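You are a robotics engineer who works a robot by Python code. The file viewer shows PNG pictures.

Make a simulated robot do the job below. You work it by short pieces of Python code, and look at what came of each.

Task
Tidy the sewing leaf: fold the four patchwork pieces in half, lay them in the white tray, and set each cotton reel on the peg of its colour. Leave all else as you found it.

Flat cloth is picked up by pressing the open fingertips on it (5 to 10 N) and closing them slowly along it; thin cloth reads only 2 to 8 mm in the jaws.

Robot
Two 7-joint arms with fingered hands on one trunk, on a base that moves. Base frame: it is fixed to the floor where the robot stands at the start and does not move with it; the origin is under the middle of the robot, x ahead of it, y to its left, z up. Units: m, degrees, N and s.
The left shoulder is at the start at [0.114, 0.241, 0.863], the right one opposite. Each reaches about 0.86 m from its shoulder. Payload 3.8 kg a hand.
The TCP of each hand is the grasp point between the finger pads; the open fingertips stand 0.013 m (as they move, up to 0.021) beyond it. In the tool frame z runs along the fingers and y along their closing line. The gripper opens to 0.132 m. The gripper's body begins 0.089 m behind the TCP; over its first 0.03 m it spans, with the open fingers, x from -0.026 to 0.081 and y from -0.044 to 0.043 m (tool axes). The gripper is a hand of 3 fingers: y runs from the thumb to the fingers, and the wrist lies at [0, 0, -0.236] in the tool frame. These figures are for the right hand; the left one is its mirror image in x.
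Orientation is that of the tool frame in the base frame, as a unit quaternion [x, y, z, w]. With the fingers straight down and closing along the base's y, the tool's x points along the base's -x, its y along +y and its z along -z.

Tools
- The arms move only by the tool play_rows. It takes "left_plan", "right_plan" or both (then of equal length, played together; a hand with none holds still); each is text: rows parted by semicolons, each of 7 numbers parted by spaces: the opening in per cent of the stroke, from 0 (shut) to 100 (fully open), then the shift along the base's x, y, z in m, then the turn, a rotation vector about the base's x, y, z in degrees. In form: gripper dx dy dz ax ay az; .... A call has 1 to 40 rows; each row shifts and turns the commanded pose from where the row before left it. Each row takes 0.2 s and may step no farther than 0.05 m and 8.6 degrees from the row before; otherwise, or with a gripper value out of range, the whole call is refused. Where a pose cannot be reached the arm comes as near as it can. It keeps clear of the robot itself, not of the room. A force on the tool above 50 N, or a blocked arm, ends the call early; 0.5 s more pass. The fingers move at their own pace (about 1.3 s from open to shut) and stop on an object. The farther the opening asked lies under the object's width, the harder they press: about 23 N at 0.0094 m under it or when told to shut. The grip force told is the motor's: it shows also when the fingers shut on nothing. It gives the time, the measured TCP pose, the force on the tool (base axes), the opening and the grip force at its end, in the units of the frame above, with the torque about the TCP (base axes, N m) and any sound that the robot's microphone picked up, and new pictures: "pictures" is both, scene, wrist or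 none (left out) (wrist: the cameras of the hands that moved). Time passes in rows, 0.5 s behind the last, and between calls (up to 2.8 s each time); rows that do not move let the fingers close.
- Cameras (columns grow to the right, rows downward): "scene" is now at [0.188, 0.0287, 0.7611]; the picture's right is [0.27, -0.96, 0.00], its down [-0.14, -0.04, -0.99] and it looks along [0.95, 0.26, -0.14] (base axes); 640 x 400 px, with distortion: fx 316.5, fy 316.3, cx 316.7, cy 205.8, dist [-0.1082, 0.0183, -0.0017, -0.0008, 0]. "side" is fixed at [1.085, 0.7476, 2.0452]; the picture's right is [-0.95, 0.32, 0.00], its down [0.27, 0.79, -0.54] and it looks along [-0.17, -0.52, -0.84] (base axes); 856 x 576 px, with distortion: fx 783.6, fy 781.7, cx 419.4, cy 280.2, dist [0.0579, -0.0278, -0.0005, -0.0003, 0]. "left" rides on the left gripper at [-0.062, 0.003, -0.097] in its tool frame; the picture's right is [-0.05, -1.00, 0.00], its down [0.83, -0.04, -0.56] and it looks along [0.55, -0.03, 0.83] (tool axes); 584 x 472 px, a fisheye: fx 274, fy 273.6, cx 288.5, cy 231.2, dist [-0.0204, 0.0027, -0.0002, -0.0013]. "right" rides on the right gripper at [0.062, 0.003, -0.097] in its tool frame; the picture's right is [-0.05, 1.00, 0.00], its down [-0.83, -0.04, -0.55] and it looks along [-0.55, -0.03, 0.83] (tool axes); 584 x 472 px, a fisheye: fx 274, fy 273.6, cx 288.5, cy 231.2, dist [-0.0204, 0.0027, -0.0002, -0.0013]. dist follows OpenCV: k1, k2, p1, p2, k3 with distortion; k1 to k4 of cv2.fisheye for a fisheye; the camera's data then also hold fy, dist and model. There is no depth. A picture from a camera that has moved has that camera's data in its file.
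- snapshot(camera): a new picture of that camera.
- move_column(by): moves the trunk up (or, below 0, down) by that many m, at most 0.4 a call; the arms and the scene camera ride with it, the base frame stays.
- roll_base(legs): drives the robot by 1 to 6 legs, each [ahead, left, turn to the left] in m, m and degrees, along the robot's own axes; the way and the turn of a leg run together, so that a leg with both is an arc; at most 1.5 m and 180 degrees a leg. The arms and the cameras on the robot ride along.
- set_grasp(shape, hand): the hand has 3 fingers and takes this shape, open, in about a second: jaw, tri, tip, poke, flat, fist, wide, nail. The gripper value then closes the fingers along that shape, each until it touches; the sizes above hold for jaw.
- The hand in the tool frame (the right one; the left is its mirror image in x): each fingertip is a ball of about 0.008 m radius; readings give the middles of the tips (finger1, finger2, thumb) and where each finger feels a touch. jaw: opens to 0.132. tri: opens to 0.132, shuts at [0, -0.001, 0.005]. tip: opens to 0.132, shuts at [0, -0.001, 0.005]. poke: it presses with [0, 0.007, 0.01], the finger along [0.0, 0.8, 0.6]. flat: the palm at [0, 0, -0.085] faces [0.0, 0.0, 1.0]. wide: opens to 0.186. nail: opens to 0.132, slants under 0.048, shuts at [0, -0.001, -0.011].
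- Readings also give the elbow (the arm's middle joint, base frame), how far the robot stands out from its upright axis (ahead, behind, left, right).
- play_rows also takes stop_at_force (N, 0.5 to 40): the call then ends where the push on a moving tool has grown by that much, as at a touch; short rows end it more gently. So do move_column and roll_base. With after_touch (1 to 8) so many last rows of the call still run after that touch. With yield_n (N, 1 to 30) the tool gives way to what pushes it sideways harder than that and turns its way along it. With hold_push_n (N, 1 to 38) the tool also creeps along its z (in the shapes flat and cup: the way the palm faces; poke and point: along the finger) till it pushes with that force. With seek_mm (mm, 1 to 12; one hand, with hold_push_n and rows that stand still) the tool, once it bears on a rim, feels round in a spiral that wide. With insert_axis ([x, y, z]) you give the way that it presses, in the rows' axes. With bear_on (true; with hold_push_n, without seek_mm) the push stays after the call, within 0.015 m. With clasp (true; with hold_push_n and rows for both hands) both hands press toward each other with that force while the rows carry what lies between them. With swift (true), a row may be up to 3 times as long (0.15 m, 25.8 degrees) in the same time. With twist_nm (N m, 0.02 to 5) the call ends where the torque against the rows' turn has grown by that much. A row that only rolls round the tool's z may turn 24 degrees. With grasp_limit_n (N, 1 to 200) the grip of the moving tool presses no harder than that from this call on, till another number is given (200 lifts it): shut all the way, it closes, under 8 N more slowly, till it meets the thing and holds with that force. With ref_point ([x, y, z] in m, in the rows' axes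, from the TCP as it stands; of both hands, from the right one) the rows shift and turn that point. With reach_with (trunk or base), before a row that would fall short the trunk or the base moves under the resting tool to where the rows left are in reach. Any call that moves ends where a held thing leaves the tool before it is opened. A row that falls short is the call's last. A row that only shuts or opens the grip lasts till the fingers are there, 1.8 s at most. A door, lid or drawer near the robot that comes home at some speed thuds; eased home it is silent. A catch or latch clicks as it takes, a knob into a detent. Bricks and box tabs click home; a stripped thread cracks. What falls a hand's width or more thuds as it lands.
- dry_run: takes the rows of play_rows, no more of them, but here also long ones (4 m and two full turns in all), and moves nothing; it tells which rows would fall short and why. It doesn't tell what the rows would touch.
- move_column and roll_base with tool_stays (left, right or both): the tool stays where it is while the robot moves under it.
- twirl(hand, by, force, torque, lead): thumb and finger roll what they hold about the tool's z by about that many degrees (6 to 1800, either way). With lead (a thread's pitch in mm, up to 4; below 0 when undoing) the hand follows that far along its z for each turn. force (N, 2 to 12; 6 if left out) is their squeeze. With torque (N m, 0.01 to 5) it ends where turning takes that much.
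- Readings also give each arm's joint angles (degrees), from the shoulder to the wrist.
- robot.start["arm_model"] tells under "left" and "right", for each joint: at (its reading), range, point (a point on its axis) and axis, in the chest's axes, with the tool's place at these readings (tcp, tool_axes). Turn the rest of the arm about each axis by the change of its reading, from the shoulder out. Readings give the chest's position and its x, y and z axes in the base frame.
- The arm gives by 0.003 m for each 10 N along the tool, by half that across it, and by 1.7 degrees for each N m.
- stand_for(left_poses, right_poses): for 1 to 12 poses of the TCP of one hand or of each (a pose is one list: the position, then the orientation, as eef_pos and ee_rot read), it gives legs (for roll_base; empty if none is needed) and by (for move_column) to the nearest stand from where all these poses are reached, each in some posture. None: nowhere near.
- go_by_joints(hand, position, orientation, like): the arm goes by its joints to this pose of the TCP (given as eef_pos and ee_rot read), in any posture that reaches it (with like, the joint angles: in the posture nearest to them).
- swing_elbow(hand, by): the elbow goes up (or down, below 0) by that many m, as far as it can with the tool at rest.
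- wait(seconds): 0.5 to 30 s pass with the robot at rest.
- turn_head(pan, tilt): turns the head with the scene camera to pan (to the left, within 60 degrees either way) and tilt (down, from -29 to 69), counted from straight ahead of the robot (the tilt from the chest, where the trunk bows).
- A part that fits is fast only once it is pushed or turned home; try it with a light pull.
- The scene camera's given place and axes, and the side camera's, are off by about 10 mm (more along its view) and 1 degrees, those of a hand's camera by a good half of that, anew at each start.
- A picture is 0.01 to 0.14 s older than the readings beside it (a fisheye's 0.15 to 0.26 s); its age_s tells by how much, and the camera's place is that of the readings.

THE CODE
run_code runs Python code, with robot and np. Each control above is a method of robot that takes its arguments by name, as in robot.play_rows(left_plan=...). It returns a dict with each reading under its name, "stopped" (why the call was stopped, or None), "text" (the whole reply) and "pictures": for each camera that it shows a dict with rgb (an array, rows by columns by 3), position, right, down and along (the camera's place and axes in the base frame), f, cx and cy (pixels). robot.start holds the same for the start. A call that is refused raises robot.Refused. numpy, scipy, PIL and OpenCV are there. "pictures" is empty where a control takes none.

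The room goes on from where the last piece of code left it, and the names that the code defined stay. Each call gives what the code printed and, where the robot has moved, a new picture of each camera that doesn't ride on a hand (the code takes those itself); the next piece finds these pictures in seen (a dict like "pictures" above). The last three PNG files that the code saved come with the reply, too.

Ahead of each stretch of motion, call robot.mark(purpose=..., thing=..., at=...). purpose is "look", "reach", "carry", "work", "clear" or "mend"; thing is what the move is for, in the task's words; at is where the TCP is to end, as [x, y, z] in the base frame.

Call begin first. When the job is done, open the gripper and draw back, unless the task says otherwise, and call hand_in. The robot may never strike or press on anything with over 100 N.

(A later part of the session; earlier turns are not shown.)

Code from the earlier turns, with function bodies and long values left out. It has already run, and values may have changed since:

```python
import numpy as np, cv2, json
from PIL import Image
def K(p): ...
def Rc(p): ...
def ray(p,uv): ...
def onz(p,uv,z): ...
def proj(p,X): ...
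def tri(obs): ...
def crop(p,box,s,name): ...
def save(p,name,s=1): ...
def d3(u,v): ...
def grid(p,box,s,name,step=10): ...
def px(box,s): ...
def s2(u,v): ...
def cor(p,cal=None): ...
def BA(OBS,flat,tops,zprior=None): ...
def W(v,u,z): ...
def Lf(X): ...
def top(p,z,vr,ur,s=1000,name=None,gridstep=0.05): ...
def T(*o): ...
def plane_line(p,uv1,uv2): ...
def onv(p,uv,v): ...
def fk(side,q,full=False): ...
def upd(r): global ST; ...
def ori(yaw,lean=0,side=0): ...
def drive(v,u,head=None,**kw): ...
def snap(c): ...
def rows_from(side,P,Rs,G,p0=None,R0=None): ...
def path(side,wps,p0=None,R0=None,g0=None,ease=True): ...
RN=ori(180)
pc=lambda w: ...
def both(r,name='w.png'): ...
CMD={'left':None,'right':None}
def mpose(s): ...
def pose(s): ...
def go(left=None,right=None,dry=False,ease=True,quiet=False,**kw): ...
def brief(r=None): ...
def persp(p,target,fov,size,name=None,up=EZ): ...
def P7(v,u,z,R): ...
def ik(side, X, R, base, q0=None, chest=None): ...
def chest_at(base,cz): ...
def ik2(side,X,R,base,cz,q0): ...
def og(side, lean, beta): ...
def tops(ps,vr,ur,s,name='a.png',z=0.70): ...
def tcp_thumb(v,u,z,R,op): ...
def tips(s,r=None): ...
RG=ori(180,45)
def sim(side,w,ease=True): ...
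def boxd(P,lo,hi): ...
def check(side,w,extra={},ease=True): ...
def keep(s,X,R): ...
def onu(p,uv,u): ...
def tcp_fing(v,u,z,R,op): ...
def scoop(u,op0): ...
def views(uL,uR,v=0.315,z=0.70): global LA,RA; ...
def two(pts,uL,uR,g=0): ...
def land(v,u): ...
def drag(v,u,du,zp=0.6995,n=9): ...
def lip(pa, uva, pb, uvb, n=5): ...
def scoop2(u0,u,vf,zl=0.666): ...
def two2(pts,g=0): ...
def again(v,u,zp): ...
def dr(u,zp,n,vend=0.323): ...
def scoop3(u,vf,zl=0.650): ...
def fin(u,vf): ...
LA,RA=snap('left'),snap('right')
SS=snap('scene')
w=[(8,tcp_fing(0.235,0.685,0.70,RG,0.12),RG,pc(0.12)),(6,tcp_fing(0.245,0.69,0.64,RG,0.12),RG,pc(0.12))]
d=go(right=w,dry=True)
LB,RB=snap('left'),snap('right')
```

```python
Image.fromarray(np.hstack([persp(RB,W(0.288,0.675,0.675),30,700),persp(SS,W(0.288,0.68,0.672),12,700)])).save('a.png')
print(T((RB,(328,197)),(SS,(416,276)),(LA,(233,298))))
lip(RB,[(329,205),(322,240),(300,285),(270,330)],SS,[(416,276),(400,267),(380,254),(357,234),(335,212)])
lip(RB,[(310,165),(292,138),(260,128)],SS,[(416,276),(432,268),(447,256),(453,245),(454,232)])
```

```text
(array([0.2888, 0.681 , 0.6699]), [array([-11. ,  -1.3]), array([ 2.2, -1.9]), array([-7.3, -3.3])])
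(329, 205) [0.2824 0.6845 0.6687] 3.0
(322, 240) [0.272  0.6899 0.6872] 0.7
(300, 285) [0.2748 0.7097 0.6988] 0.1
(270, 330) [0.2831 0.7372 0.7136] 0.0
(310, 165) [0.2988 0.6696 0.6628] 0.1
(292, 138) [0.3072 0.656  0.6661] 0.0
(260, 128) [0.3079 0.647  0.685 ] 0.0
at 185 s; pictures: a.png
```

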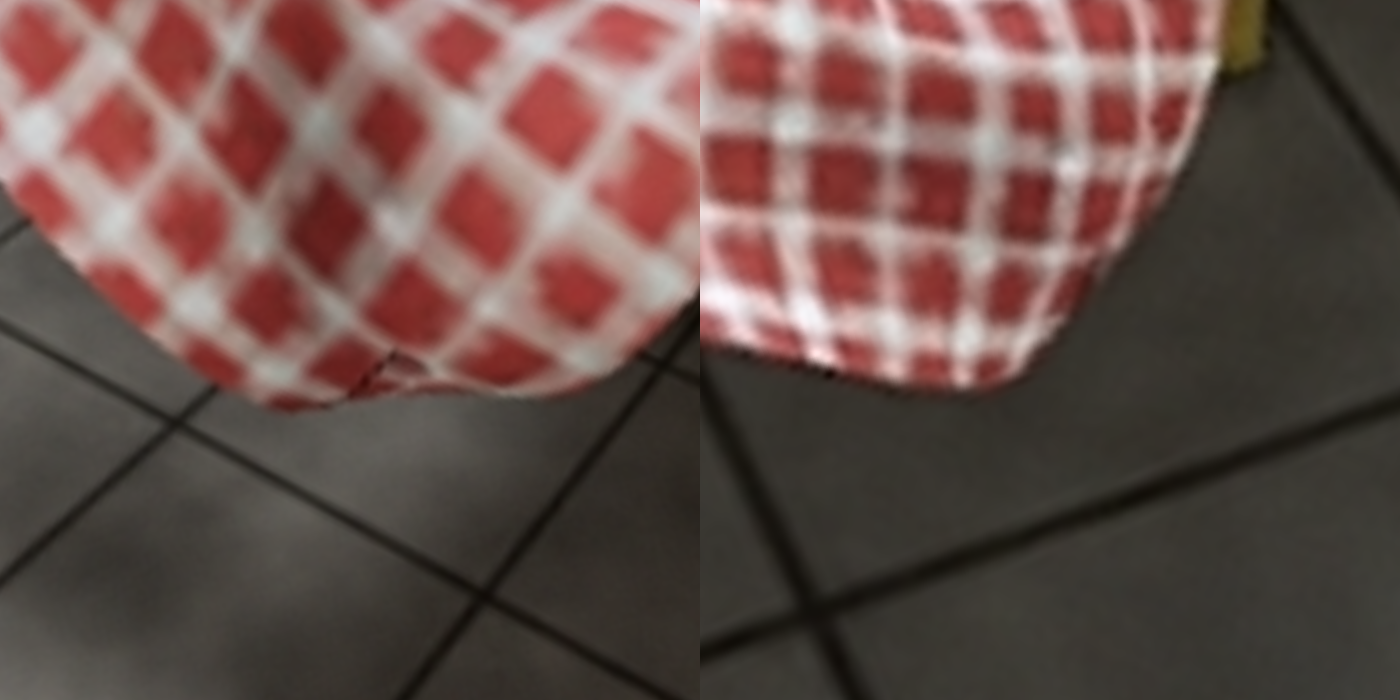

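```python
wr=[(5,tcp_fing(0.305,0.697,0.640,RG,0.13),RG,pc(0.13)),(5,tcp_fing(0.298,0.697,0.675,RG,0.075),RG,pc(0.075)),(5,tcp_fing(0.288,0.695,0.703,RG,0.03),RG,pc(0.03))]
wl=[(5,None,None,0),(5,(0.290,0.832,0.76),ori(180,36),0),(5,(0.282,0.85,0.722),RG,0)]
check('right',wr); d=go(left=wl,right=wr,dry=True); assert 'every row' in d['text']
robot.mark(purpose='mend',thing='red patchwork piece',at=W(*wr[-1][1]).tolist())
r=go(left=wl,right=wr,pictures='wrist'); both(r); print(tips('right'))
views(0.85,0.695,0.29)
```

```text
right rows 15 max step 0.019 0.0 {('fing', 'leaf'): (0.0155, 9)}
DRY every row is in reach
t 188.4 stopped None base [-0.1418  0.7626] 24.4 chest z 1.1393
  left [0.2823 0.8525 0.7247] z [ 0.706  0.005 -0.708] y [-0.708 -0.002 -0.706] F [ 0.1 -0.3  0. ] open 0.0 gf 23.0 q [103.0, 26.9, -129.0, 121.8, -161.2, 83.7, 148.0]
  right [0.3004 0.694  0.7225] z [ 0.702  0.006 -0.712] y [-0.712  0.006 -0.702] F [0.7 0.  0.6] open 0.033 gf 0.0 q [104.9, 25.2, -128.3, 117.7, -158.6, 79.2, 147.4]
  > stops so far: 1, the hardest at 52 N
[[0.2856 0.6828 0.7012]
 [0.285  0.7058 0.7017]
 [0.3215 0.6939 0.7371]]
at 189 s; pictures: scene, side, w.png, a.png
```

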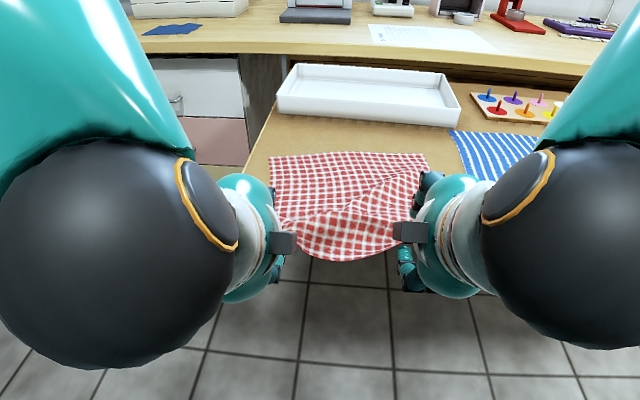

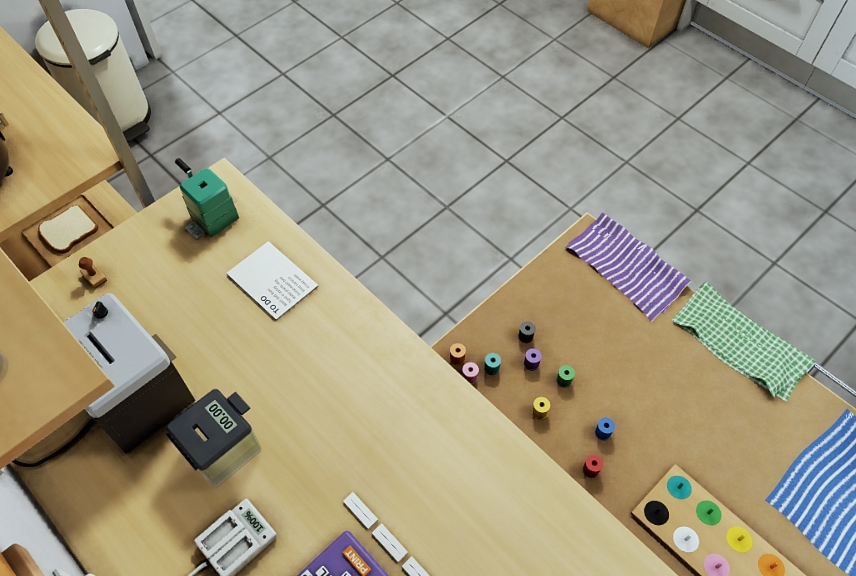

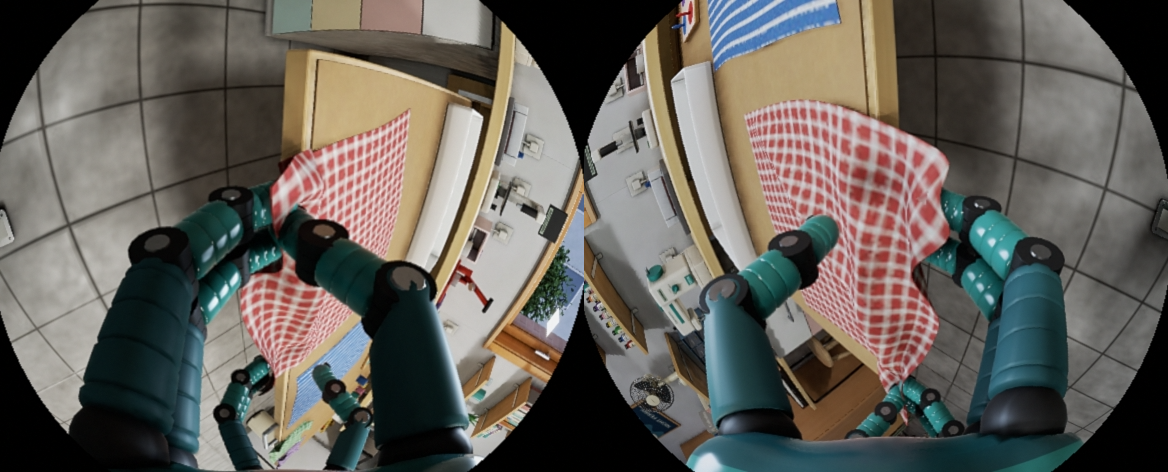

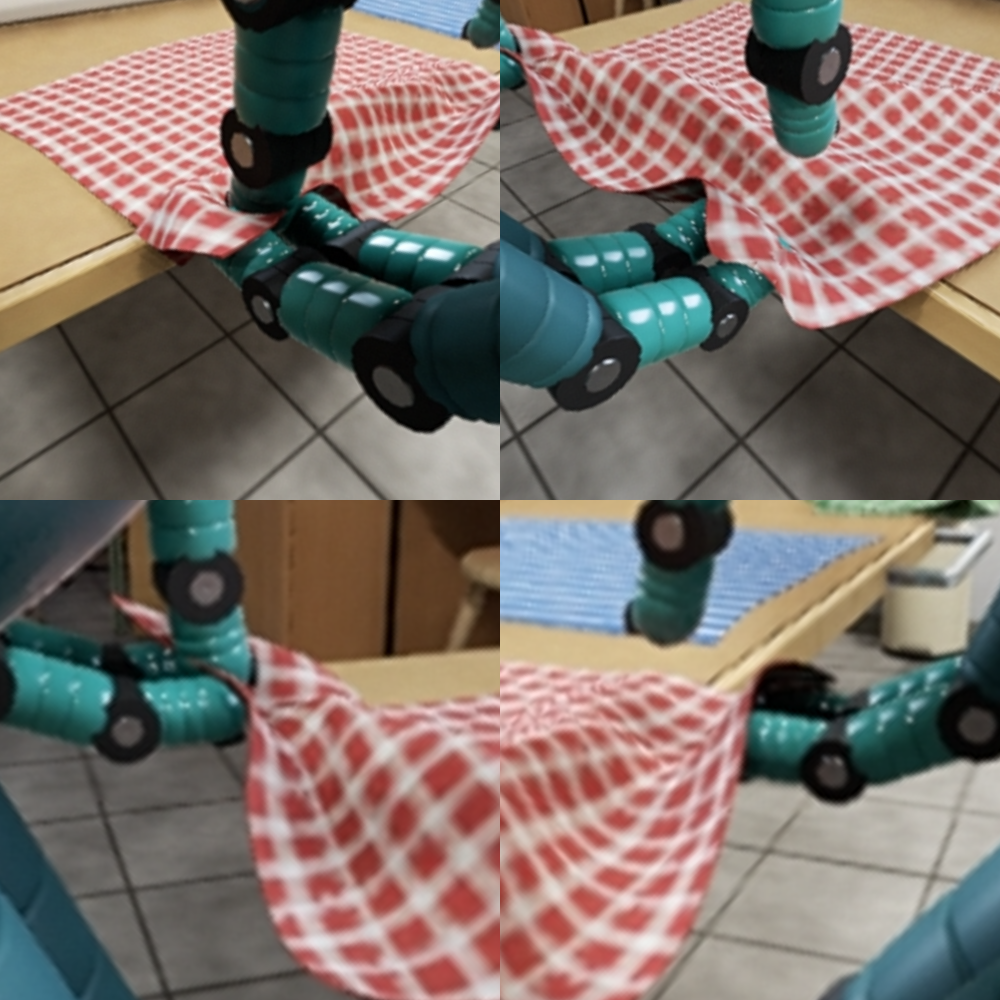

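```python
r=go(right=[(4,tcp_fing(0.288,0.696,0.703,RG,0.0),RG,0),(2,None,None,0)],quiet=True)
pl=two2([(6,0.283,0.858,0.694,0.765,36)])
robot.mark(purpose='work',thing='red patchwork piece',at=W(0.283,0.694,0.765).tolist())
r=go(**pl,stop_at_force=10,pictures='wrist'); both(r)
views(0.858,0.694,0.285,0.755)
```

```text
t 196.2 stopped None base [-0.1418  0.7626] 24.4 chest z 1.139
  left [0.2823 0.8587 0.7678] z [ 0.591 -0.006 -0.807] y [-0.807  0.003 -0.591] F [-0.2 -5.2  0.7] open 0.0 gf 23.1 q [110.2, 37.0, -123.3, 128.4, -150.6, 73.8, 138.6]
  right [0.2816 0.6942 0.7665] z [ 0.586  0.009 -0.811] y [-0.811 -0.001 -0.586] F [0.6 5.1 0. ] open 0.0 gf 22.9 q [113.0, 31.3, -124.3, 125.8, -147.4, 72.1, 142.1]
  > stops so far: 1, the hardest at 52 N
at 196 s; pictures: scene, side, w.png, a.png
```

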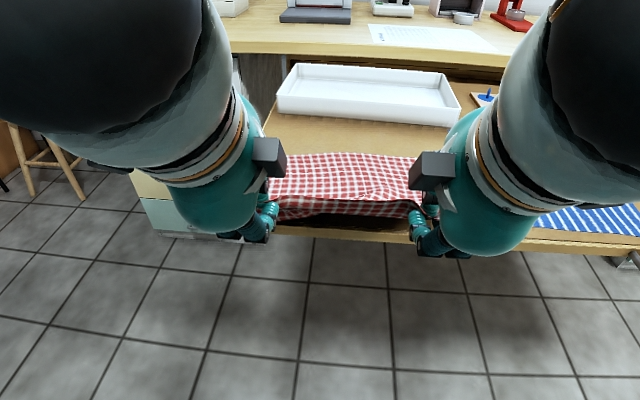

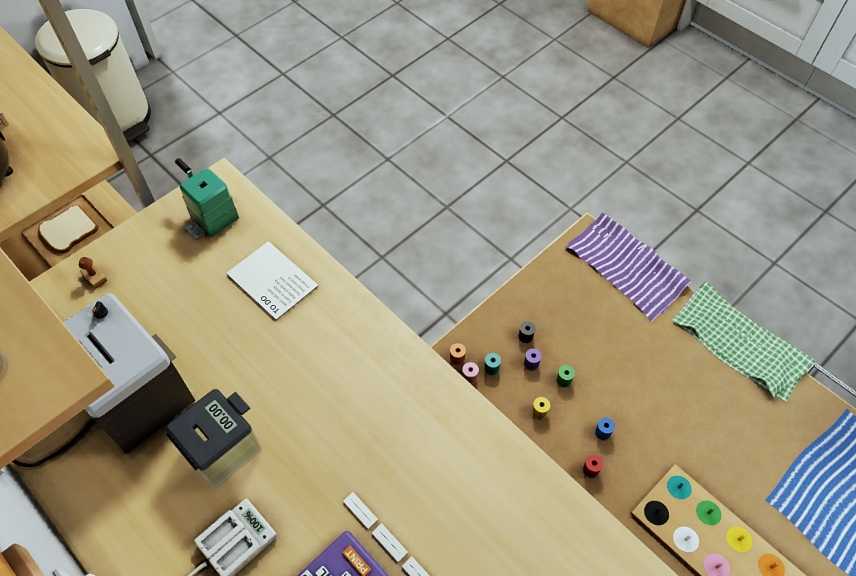

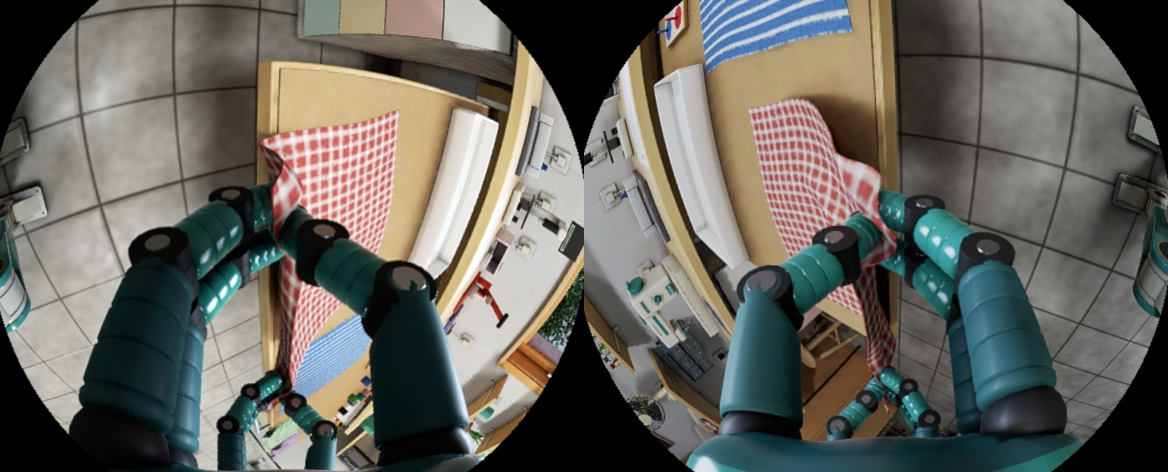

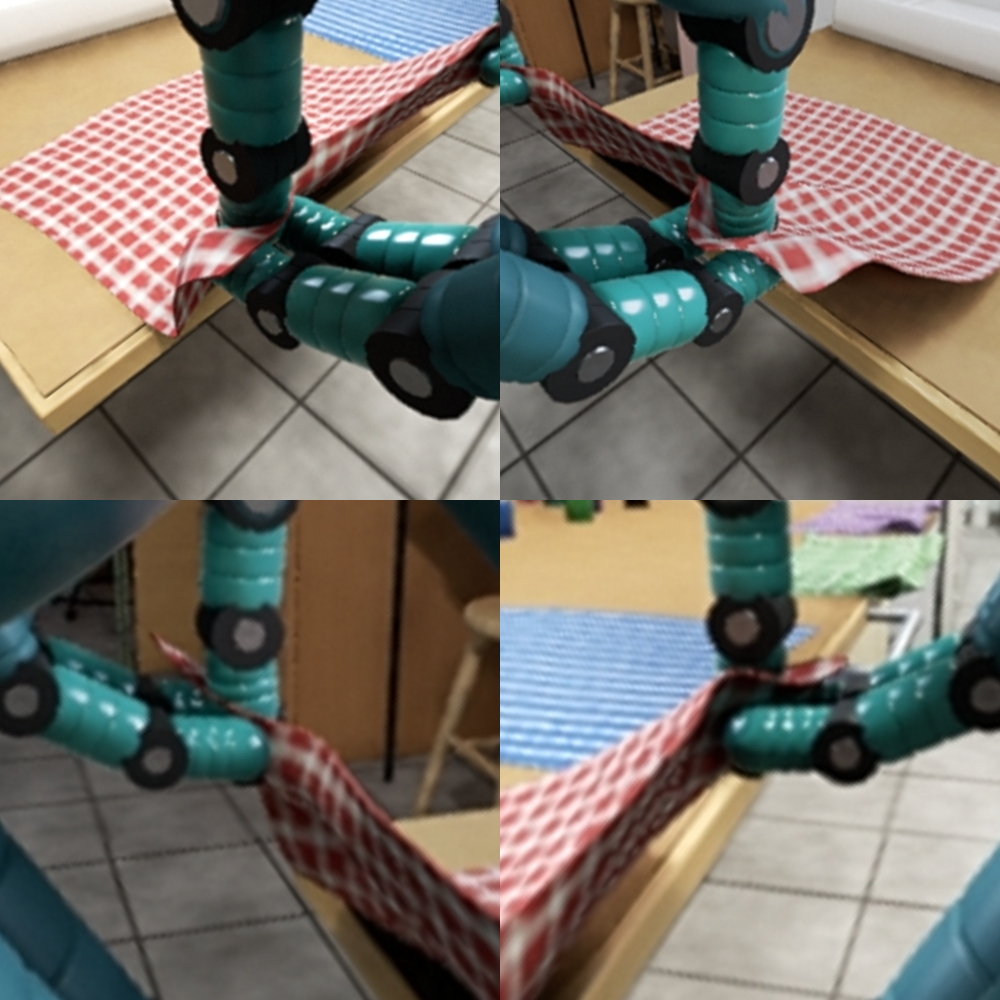

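```python
CMD.update(left=None,right=None)
wl=[(2,(0.281,0.858,0.775),ori(180,34),0),(9,(0.270,0.866,0.858),ori(180,18),0)]
wr=[(2,(0.281,0.701,0.773),ori(180,34),0),(9,(0.272,0.709,0.846),ori(180,18),0)]
robot.mark(purpose='work',thing='red patchwork piece',at=W(0.272,0.709,0.846).tolist())
r=go(left=wl,right=wr,stop_at_force=12,pictures='wrist'); both(r)
LA,RA=snap('left'),snap('right')
tops([LA,RA],(0.28,0.52),(0.58,0.96),1700,z=0.698)
```

```text
t 200.8 stopped None base [-0.1419  0.7626] 24.4 chest z 1.1413
  left [0.2728 0.8663 0.859 ] z [ 0.31   0.015 -0.951] y [-0.951 -0.003 -0.31 ] F [-1.1 -2.1  0.5] open 0.0 gf 23.0 q [127.0, 49.5, -118.4, 129.6, -112.0, 55.7, 112.8]
  right [0.273  0.7081 0.8441] z [ 0.306 -0.005 -0.952] y [-0.952  0.001 -0.306] F [ 0.   2.7 -0.7] open 0.0 gf 22.9 q [126.9, 40.1, -117.1, 124.1, -110.4, 54.8, 116.8]
  > stops so far: 1, the hardest at 52 N
at 201 s; pictures: scene, side, w.png, a.png
```

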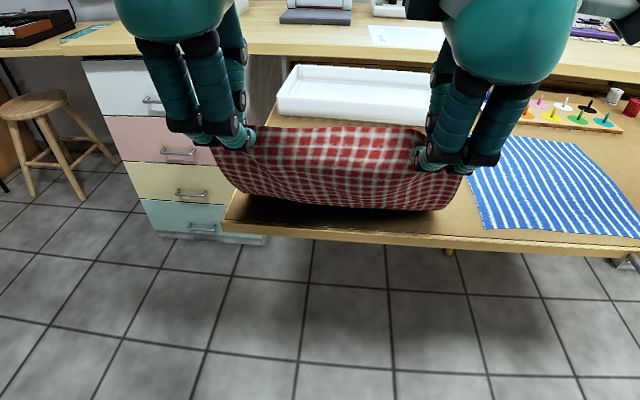

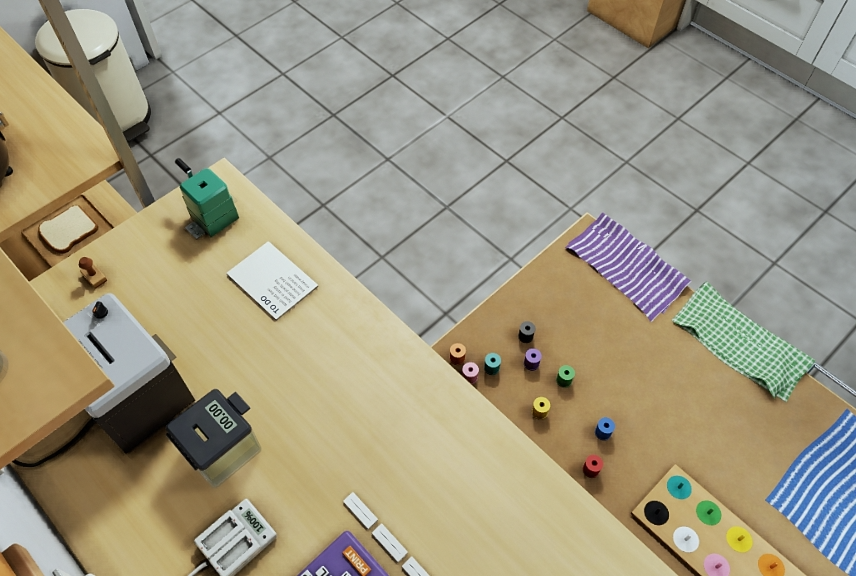

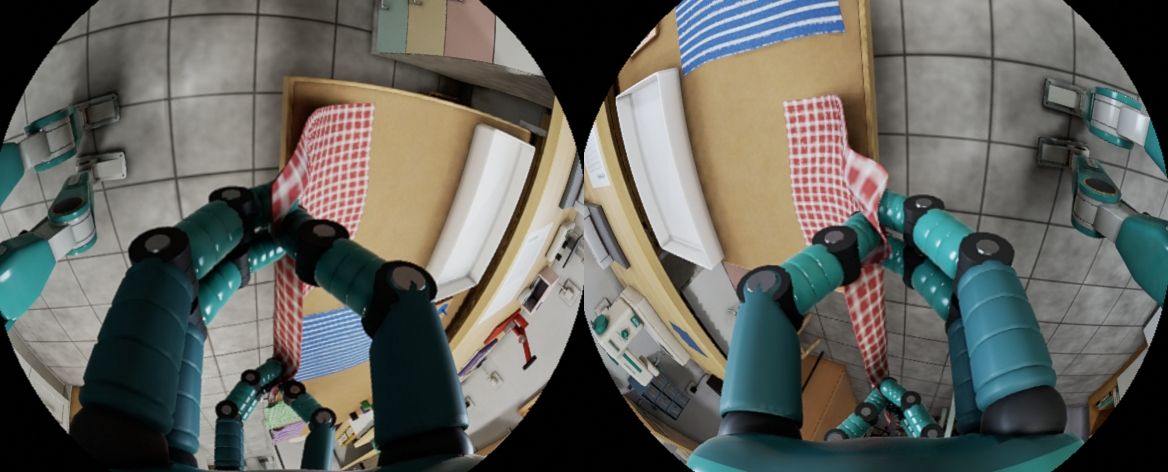

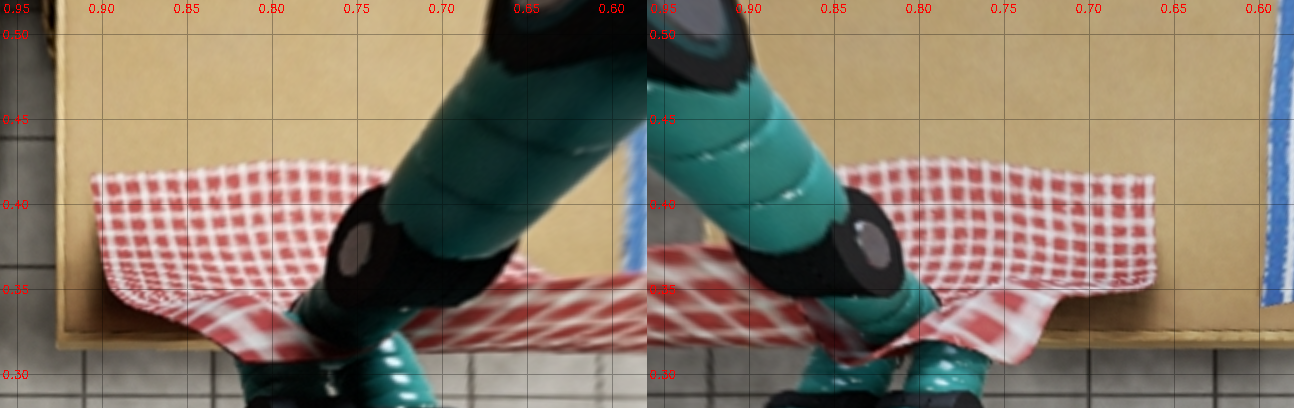

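```python
wl=[(3,(0.261,0.865,0.857),ori(180,18),0),(4,(0.275,0.864,0.826),ori(180,14),0),(5,(0.326,0.863,0.79),ori(180,3),0),(5,(0.370,0.862,0.748),ori(180,-10),0),(4,(0.386,0.862,0.724),ori(180,-16),0)]
wr=[(3,(0.263,0.709,0.845),ori(180,18),0),(4,(0.275,0.708,0.816),ori(180,14),0),(5,(0.320,0.707,0.783),ori(180,3),0),(5,(0.360,0.706,0.746),ori(180,-10),0),(4,(0.374,0.706,0.724),ori(180,-16),0)]
d=go(left=wl,right=wr,dry=True); assert 'every row' in d['text']
robot.mark(purpose='work',thing='red patchwork piece',at=W(0.374,0.706,0.724).tolist())
r=go(left=wl,right=wr,pictures='wrist'); both(r)
LA,RA=snap('left'),snap('right')
tops([LA,RA],(0.25,0.50),(0.60,0.96),1800,z=0.698)
```

```text
DRY every row is in reach
t 205.9 stopped None base [-0.1418  0.7626] 24.4 chest z 1.1381
  left [0.3884 0.8634 0.7235] z [-0.273  0.011 -0.962] y [-0.962 -0.001  0.273] F [ 0.5 -2.4  0.5] open 0.0 gf 23.3 q [99.5, 27.3, -106.8, 52.3, -61.7, 71.8, 37.8]
  right [0.375  0.7034 0.7216] z [-0.277 -0.004 -0.961] y [-0.961  0.004  0.277] F [-0.6  1.7 -0.3] open 0.0 gf 22.7 q [100.0, 23.9, -106.0, 52.9, -62.0, 71.4, 42.3]
  > stops so far: 1, the hardest at 52 N
at 206 s; pictures: scene, side, w.png, a.png
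```

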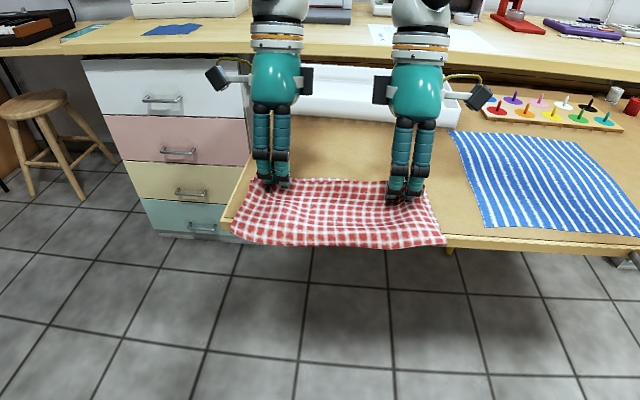

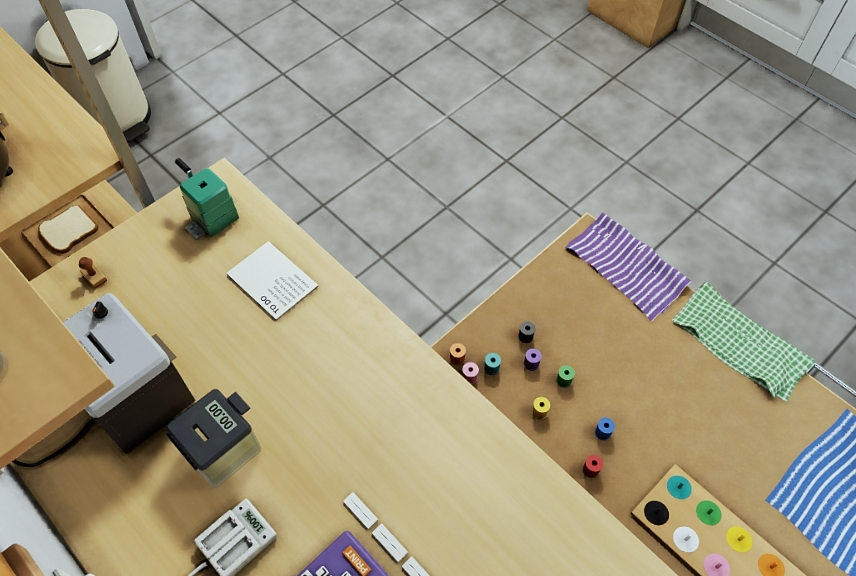

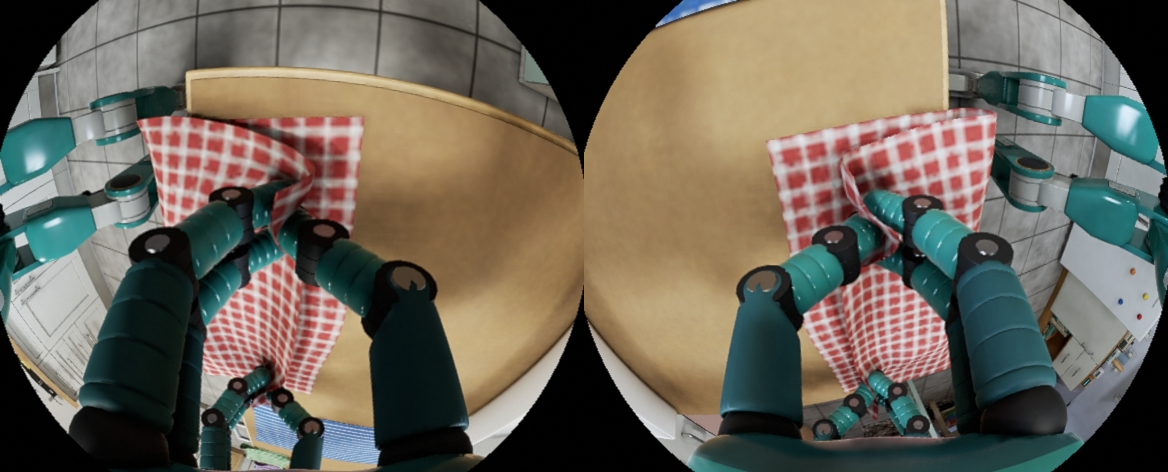

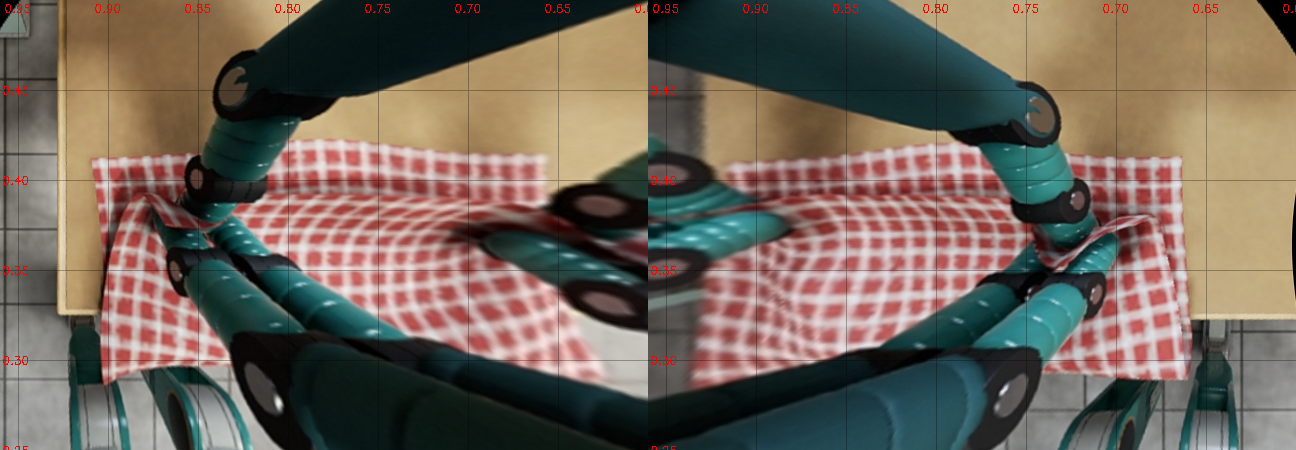

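```python
robot.mark(purpose='clear',thing='red patchwork piece',at=W(0.41,0.70,0.795).tolist())
RE2=ori(180,-16)
r=go(left=[(4,(0.389,0.862,0.731),RE2,30),(7,(0.41,0.86,0.795),RN,50)],right=[(4,(0.380,0.706,0.731),RE2,30),(7,(0.41,0.70,0.795),RN,50)],pictures='wrist'); both(r)
LA,RA=snap('left'),snap('right'); SS=snap('scene')
tops([LA,RA],(0.25,0.50),(0.60,0.96),1800,z=0.70)
```

```text
t 209.5 stopped None base [-0.1418  0.7626] 24.4 chest z 1.1386
  left [0.4125 0.8622 0.7943] z [-0.005  0.011 -1.   ] y [-1.     0.     0.005] F [-0.6  0.6 -0.5] open 0.0662 gf 0.0 q [112.4, 38.1, -111.9, 76.9, -71.2, 58.3, 54.8]
  right [0.4122 0.6977 0.7927] z [-0.006 -0.002 -1.   ] y [-1.     0.003  0.006] F [-0.   0.2 -0.7] open 0.0645 gf 0.1 q [112.3, 33.9, -110.8, 73.7, -70.4, 59.1, 56.2]
  > stops so far: 1, the hardest at 52 N
at 210 s; pictures: scene, side, w.png, a.png
```

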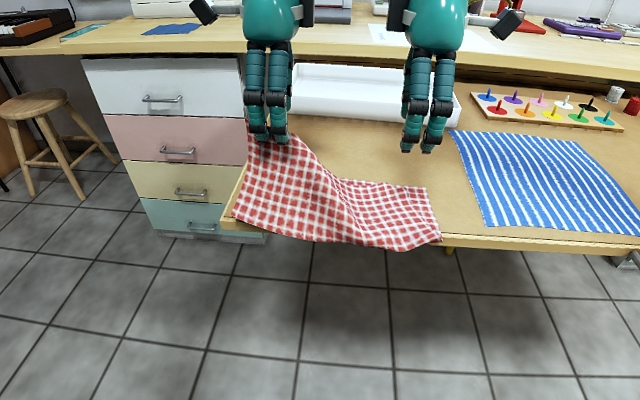

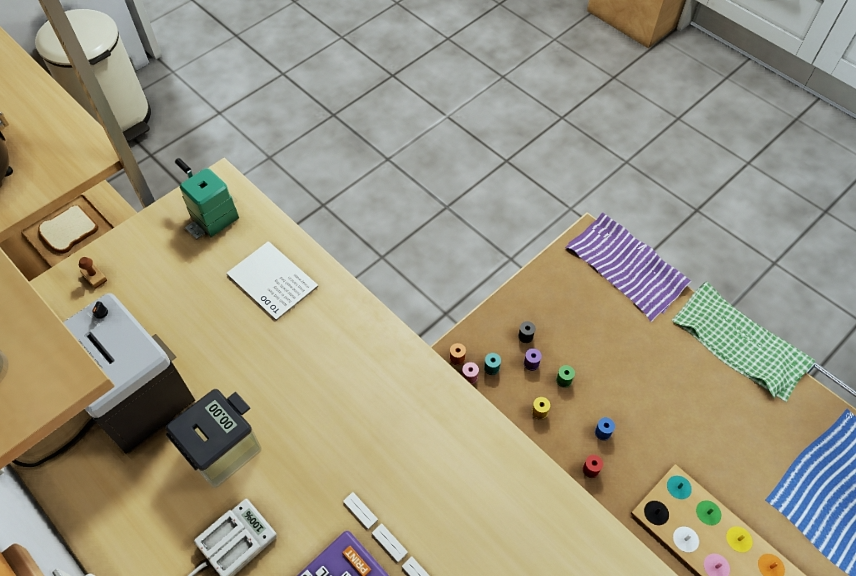

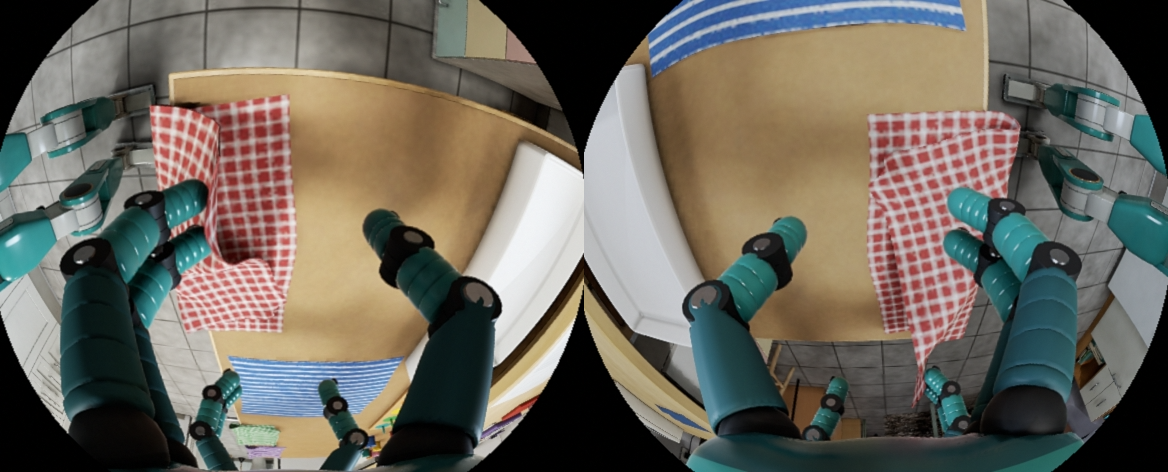

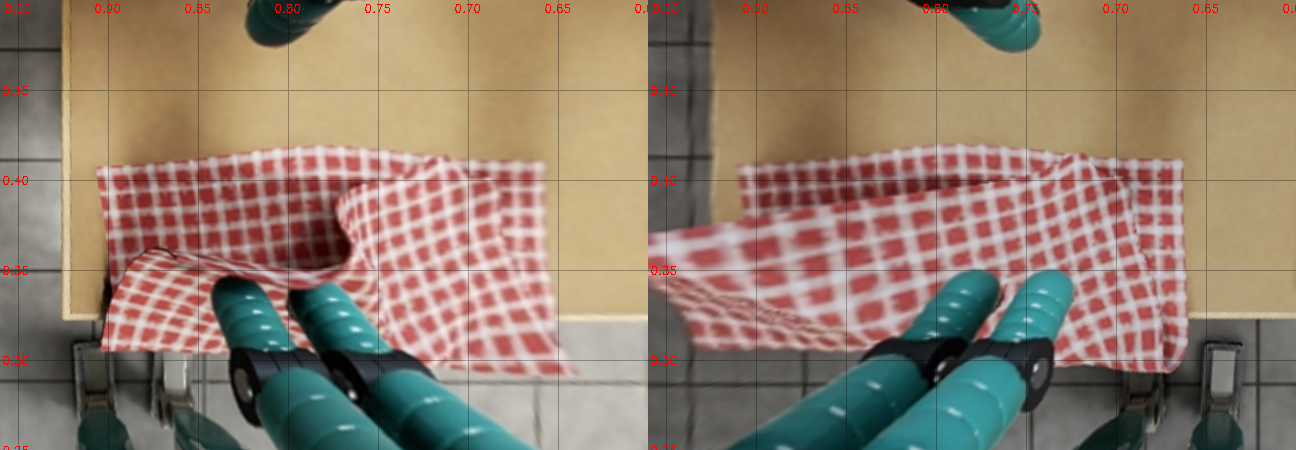

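```python
tp=tips('left'); print(tp)
Image.fromarray(np.hstack([persp(LA,W(*tp[0]),45,450),persp(RA,W(*tp[0]),22,450),persp(SS,W(*tp[0]),14,450)])).save('a.png')
```

```text
[[0.3721 0.8739 0.7896]
 [0.3705 0.85   0.7898]
 [0.4545 0.8618 0.7889]]
at 210 s; pictures: a.png
```

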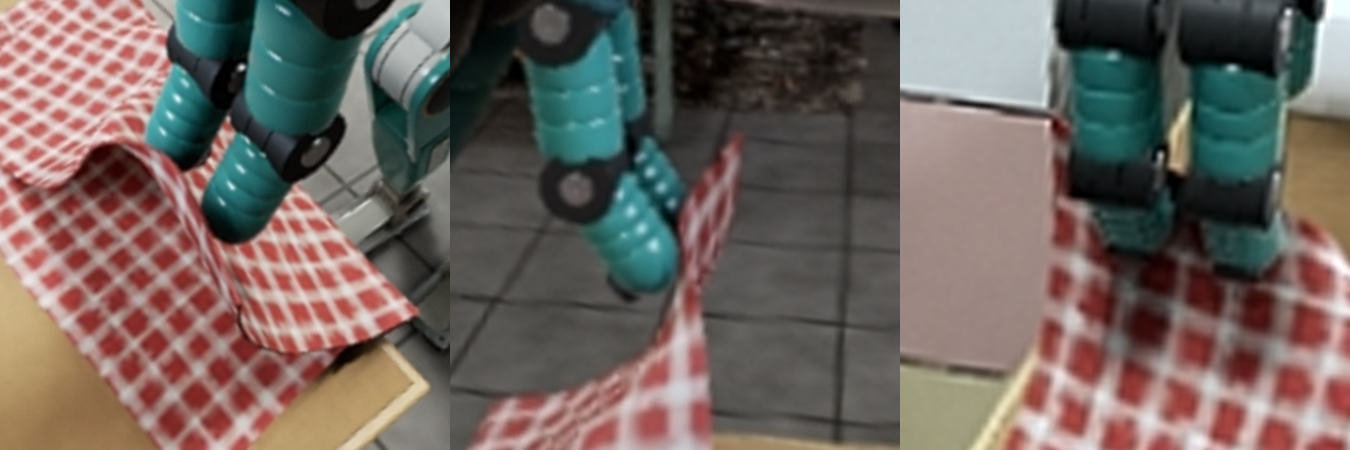

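```python
robot.mark(purpose='mend',thing='red patchwork piece',at=W(0.436,0.862,0.722).tolist())
RF=ori(180,-10)
r=go(left=[(5,tcp_fing(0.385,0.864,0.745,RF,0.066),RF,50),(4,tcp_fing(0.394,0.866,0.716,RF,0.066),RF,50),(2,None,None,None)],pictures='wrist'); print(tips('left'))
LA,RA=snap('left'),snap('right'); SS=snap('scene'); tp=tips('left')
Image.fromarray(np.hstack([persp(LA,W(*tp[0]),60,450),persp(RA,W(*tp[0]),25,450),persp(SS,W(*tp[0]),18,450)])).save('a.png')
```

```text
t 212.8 stopped None base [-0.1419  0.7626] 24.4 chest z 1.1367
  left [0.4388 0.868  0.7171] z [-0.164  0.008 -0.986] y [-0.986 -0.002  0.164] F [-1.7  0.4  9.6] open 0.0634 gf 0.1 q [98.5, 22.8, -106.8, 39.5, -62.6, 70.1, 31.5]
  right [0.4111 0.6991 0.7939] z [-0.006 -0.002 -1.   ] y [-1.     0.003  0.006] F [-0.1  0.4  0.1] open 0.0645 gf 0.1 q [112.2, 33.9, -110.7, 73.6, -70.3, 59.1, 56.1]
  > left_touch: [-, -, [0.0022, -0.0441, 0.0127]]
  > stops so far: 1, the hardest at 52 N
[[0.398  0.8801 0.7192]
 [0.3966 0.8558 0.7193]
 [0.4768 0.8683 0.7068]]
at 213 s; pictures: scene, side, a.png
```

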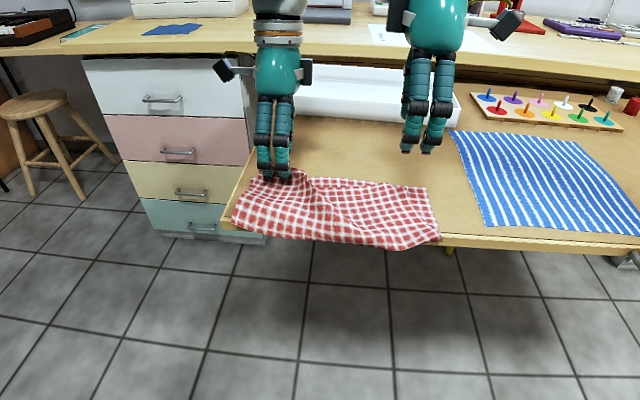

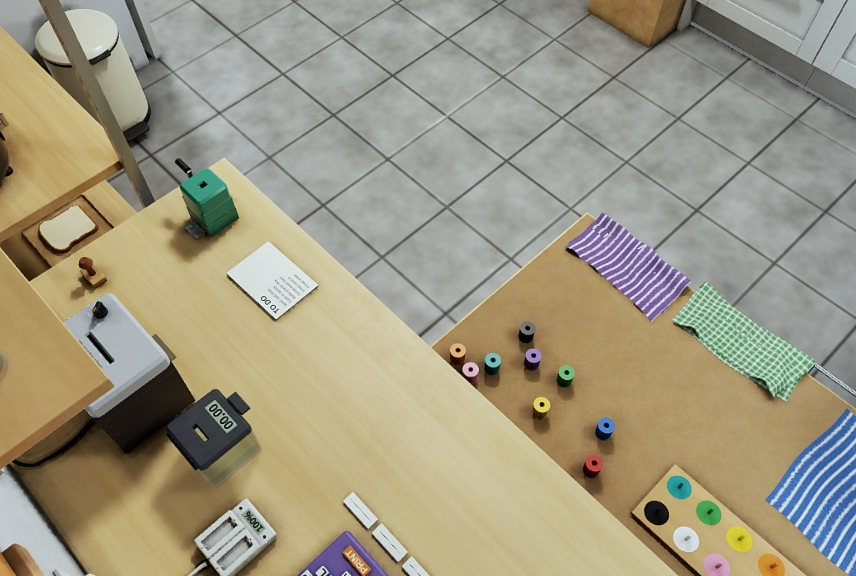

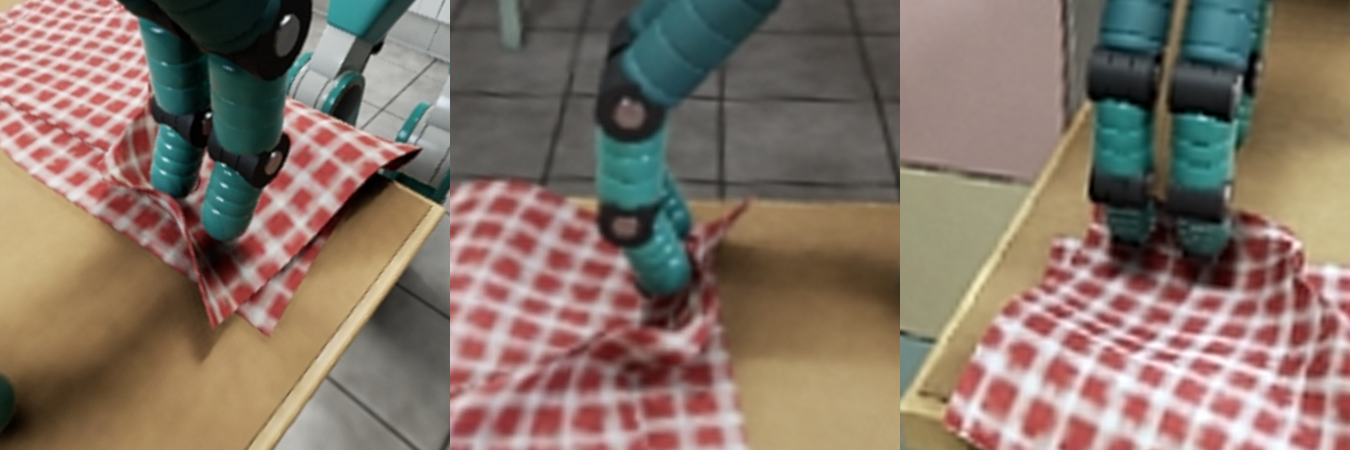

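```python
CMD.update(left=None)
r=go(left=[(4,tcp_fing(0.380,0.866,0.735,RN,0.09),RN,pc(0.09)),(2,None,None,None)],pictures='wrist'); print(tips('left'))
def look3(s):
    global LA,RA,SS
    LA,RA=snap('left'),snap('right'); SS=snap('scene'); tp=tips(s); c=W(*(tp[0]+tp[1])/2)
    A,B=(LA,RA) if s=='left' else (RA,LA)
    Image.fromarray(np.hstack([persp(A,c,60,450),persp(B,c,25,450),persp(SS,c,18,450)])).save('a.png')
look3('left')
```

```text
t 214.1 stopped None base [-0.1418  0.7626] 24.4 chest z 1.1379
  left [0.4323 0.8672 0.7365] z [-0.012  0.004 -1.   ] y [-1.     0.     0.012] F [-0.2  0.2 -0.8] open 0.0882 gf 0.1 q [104.9, 32.7, -111.4, 64.6, -70.6, 56.7, 47.9]
  right [0.4126 0.6982 0.7938] z [-0.006 -0.002 -1.   ] y [-1.     0.003  0.006] F [ 0.3 -0.  -0.2] open 0.0645 gf 0.0 q [112.3, 33.9, -110.7, 73.7, -70.3, 59.1, 56.2]
  > stops so far: 1, the hardest at 52 N
[[0.3801 0.8796 0.7309]
 [0.3791 0.8557 0.7317]
 [0.4855 0.8676 0.7318]]
at 214 s; pictures: scene, side, a.png
```

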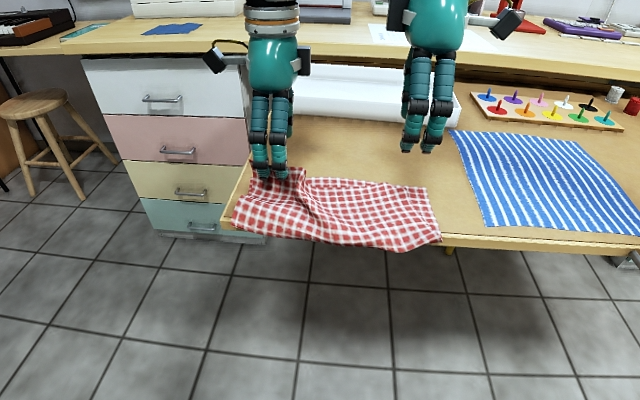

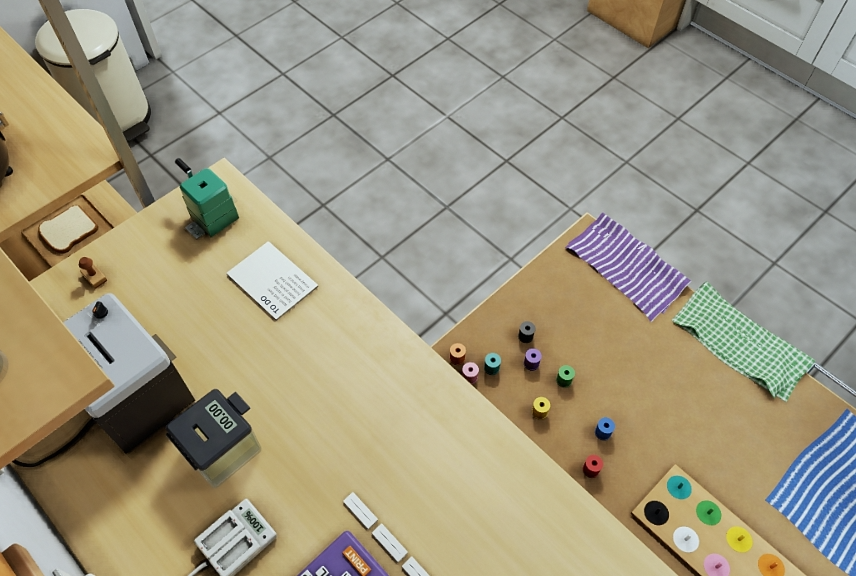

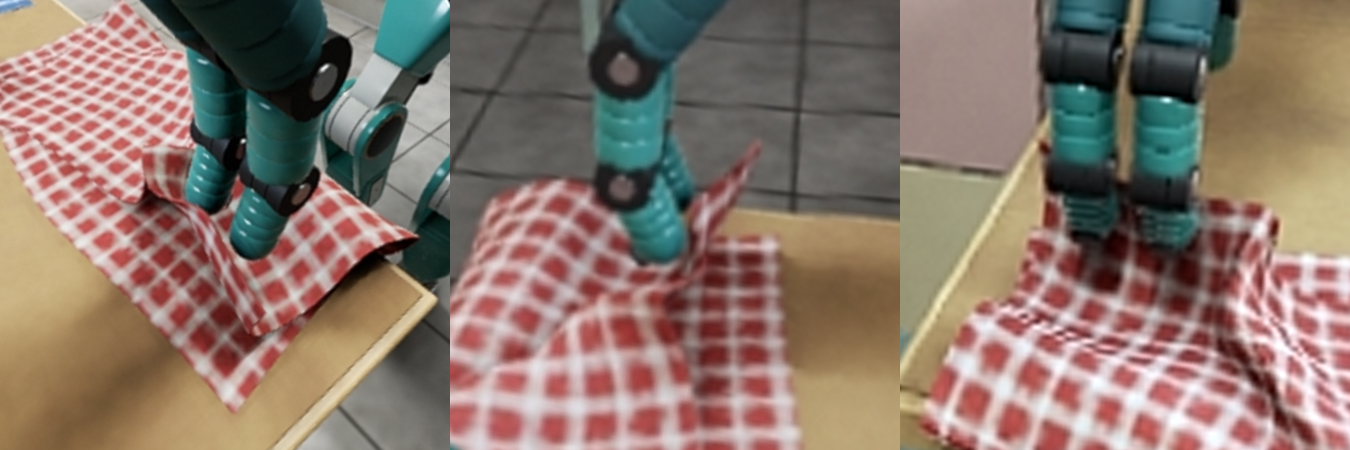

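```python
r=go(left=[(4,tcp_fing(0.392,0.868,0.722,RN,0.132),RN,100)],quiet=True)
r=upd(robot.set_grasp(shape='tip',hand='left')); print(r['left_fingertips']); brief(); print(tips('left'))
look3('left')
```

```text
[[-0.0124, 0.0747, 0.0056], [0.0121, 0.0733, 0.0061], [-0.0004, -0.0748, 0.0038]]
t 217.2 stopped None base [-0.1418  0.7626] 24.4 chest z 1.138
  left [0.4646 0.8699 0.7235] z [-0.014  0.003 -1.   ] y [-1.     0.     0.014] F [0.7 0.1 0.3] open 0.1319 gf 0.1 q [100.9, 26.8, -108.7, 48.6, -67.9, 60.6, 38.1]
  right [0.4125 0.6982 0.7936] z [-0.006 -0.002 -1.   ] y [-1.     0.003  0.006] F [-0.4  0.2  0.9] open 0.0645 gf 0.2 q [112.3, 33.9, -110.7, 73.7, -70.3, 59.1, 56.1]
  > stops so far: 1, the hardest at 52 N
[[0.3898 0.8823 0.719 ]
 [0.3912 0.8578 0.7184]
 [0.5393 0.8703 0.7187]]
at 217 s; pictures: scene, side, a.png
```

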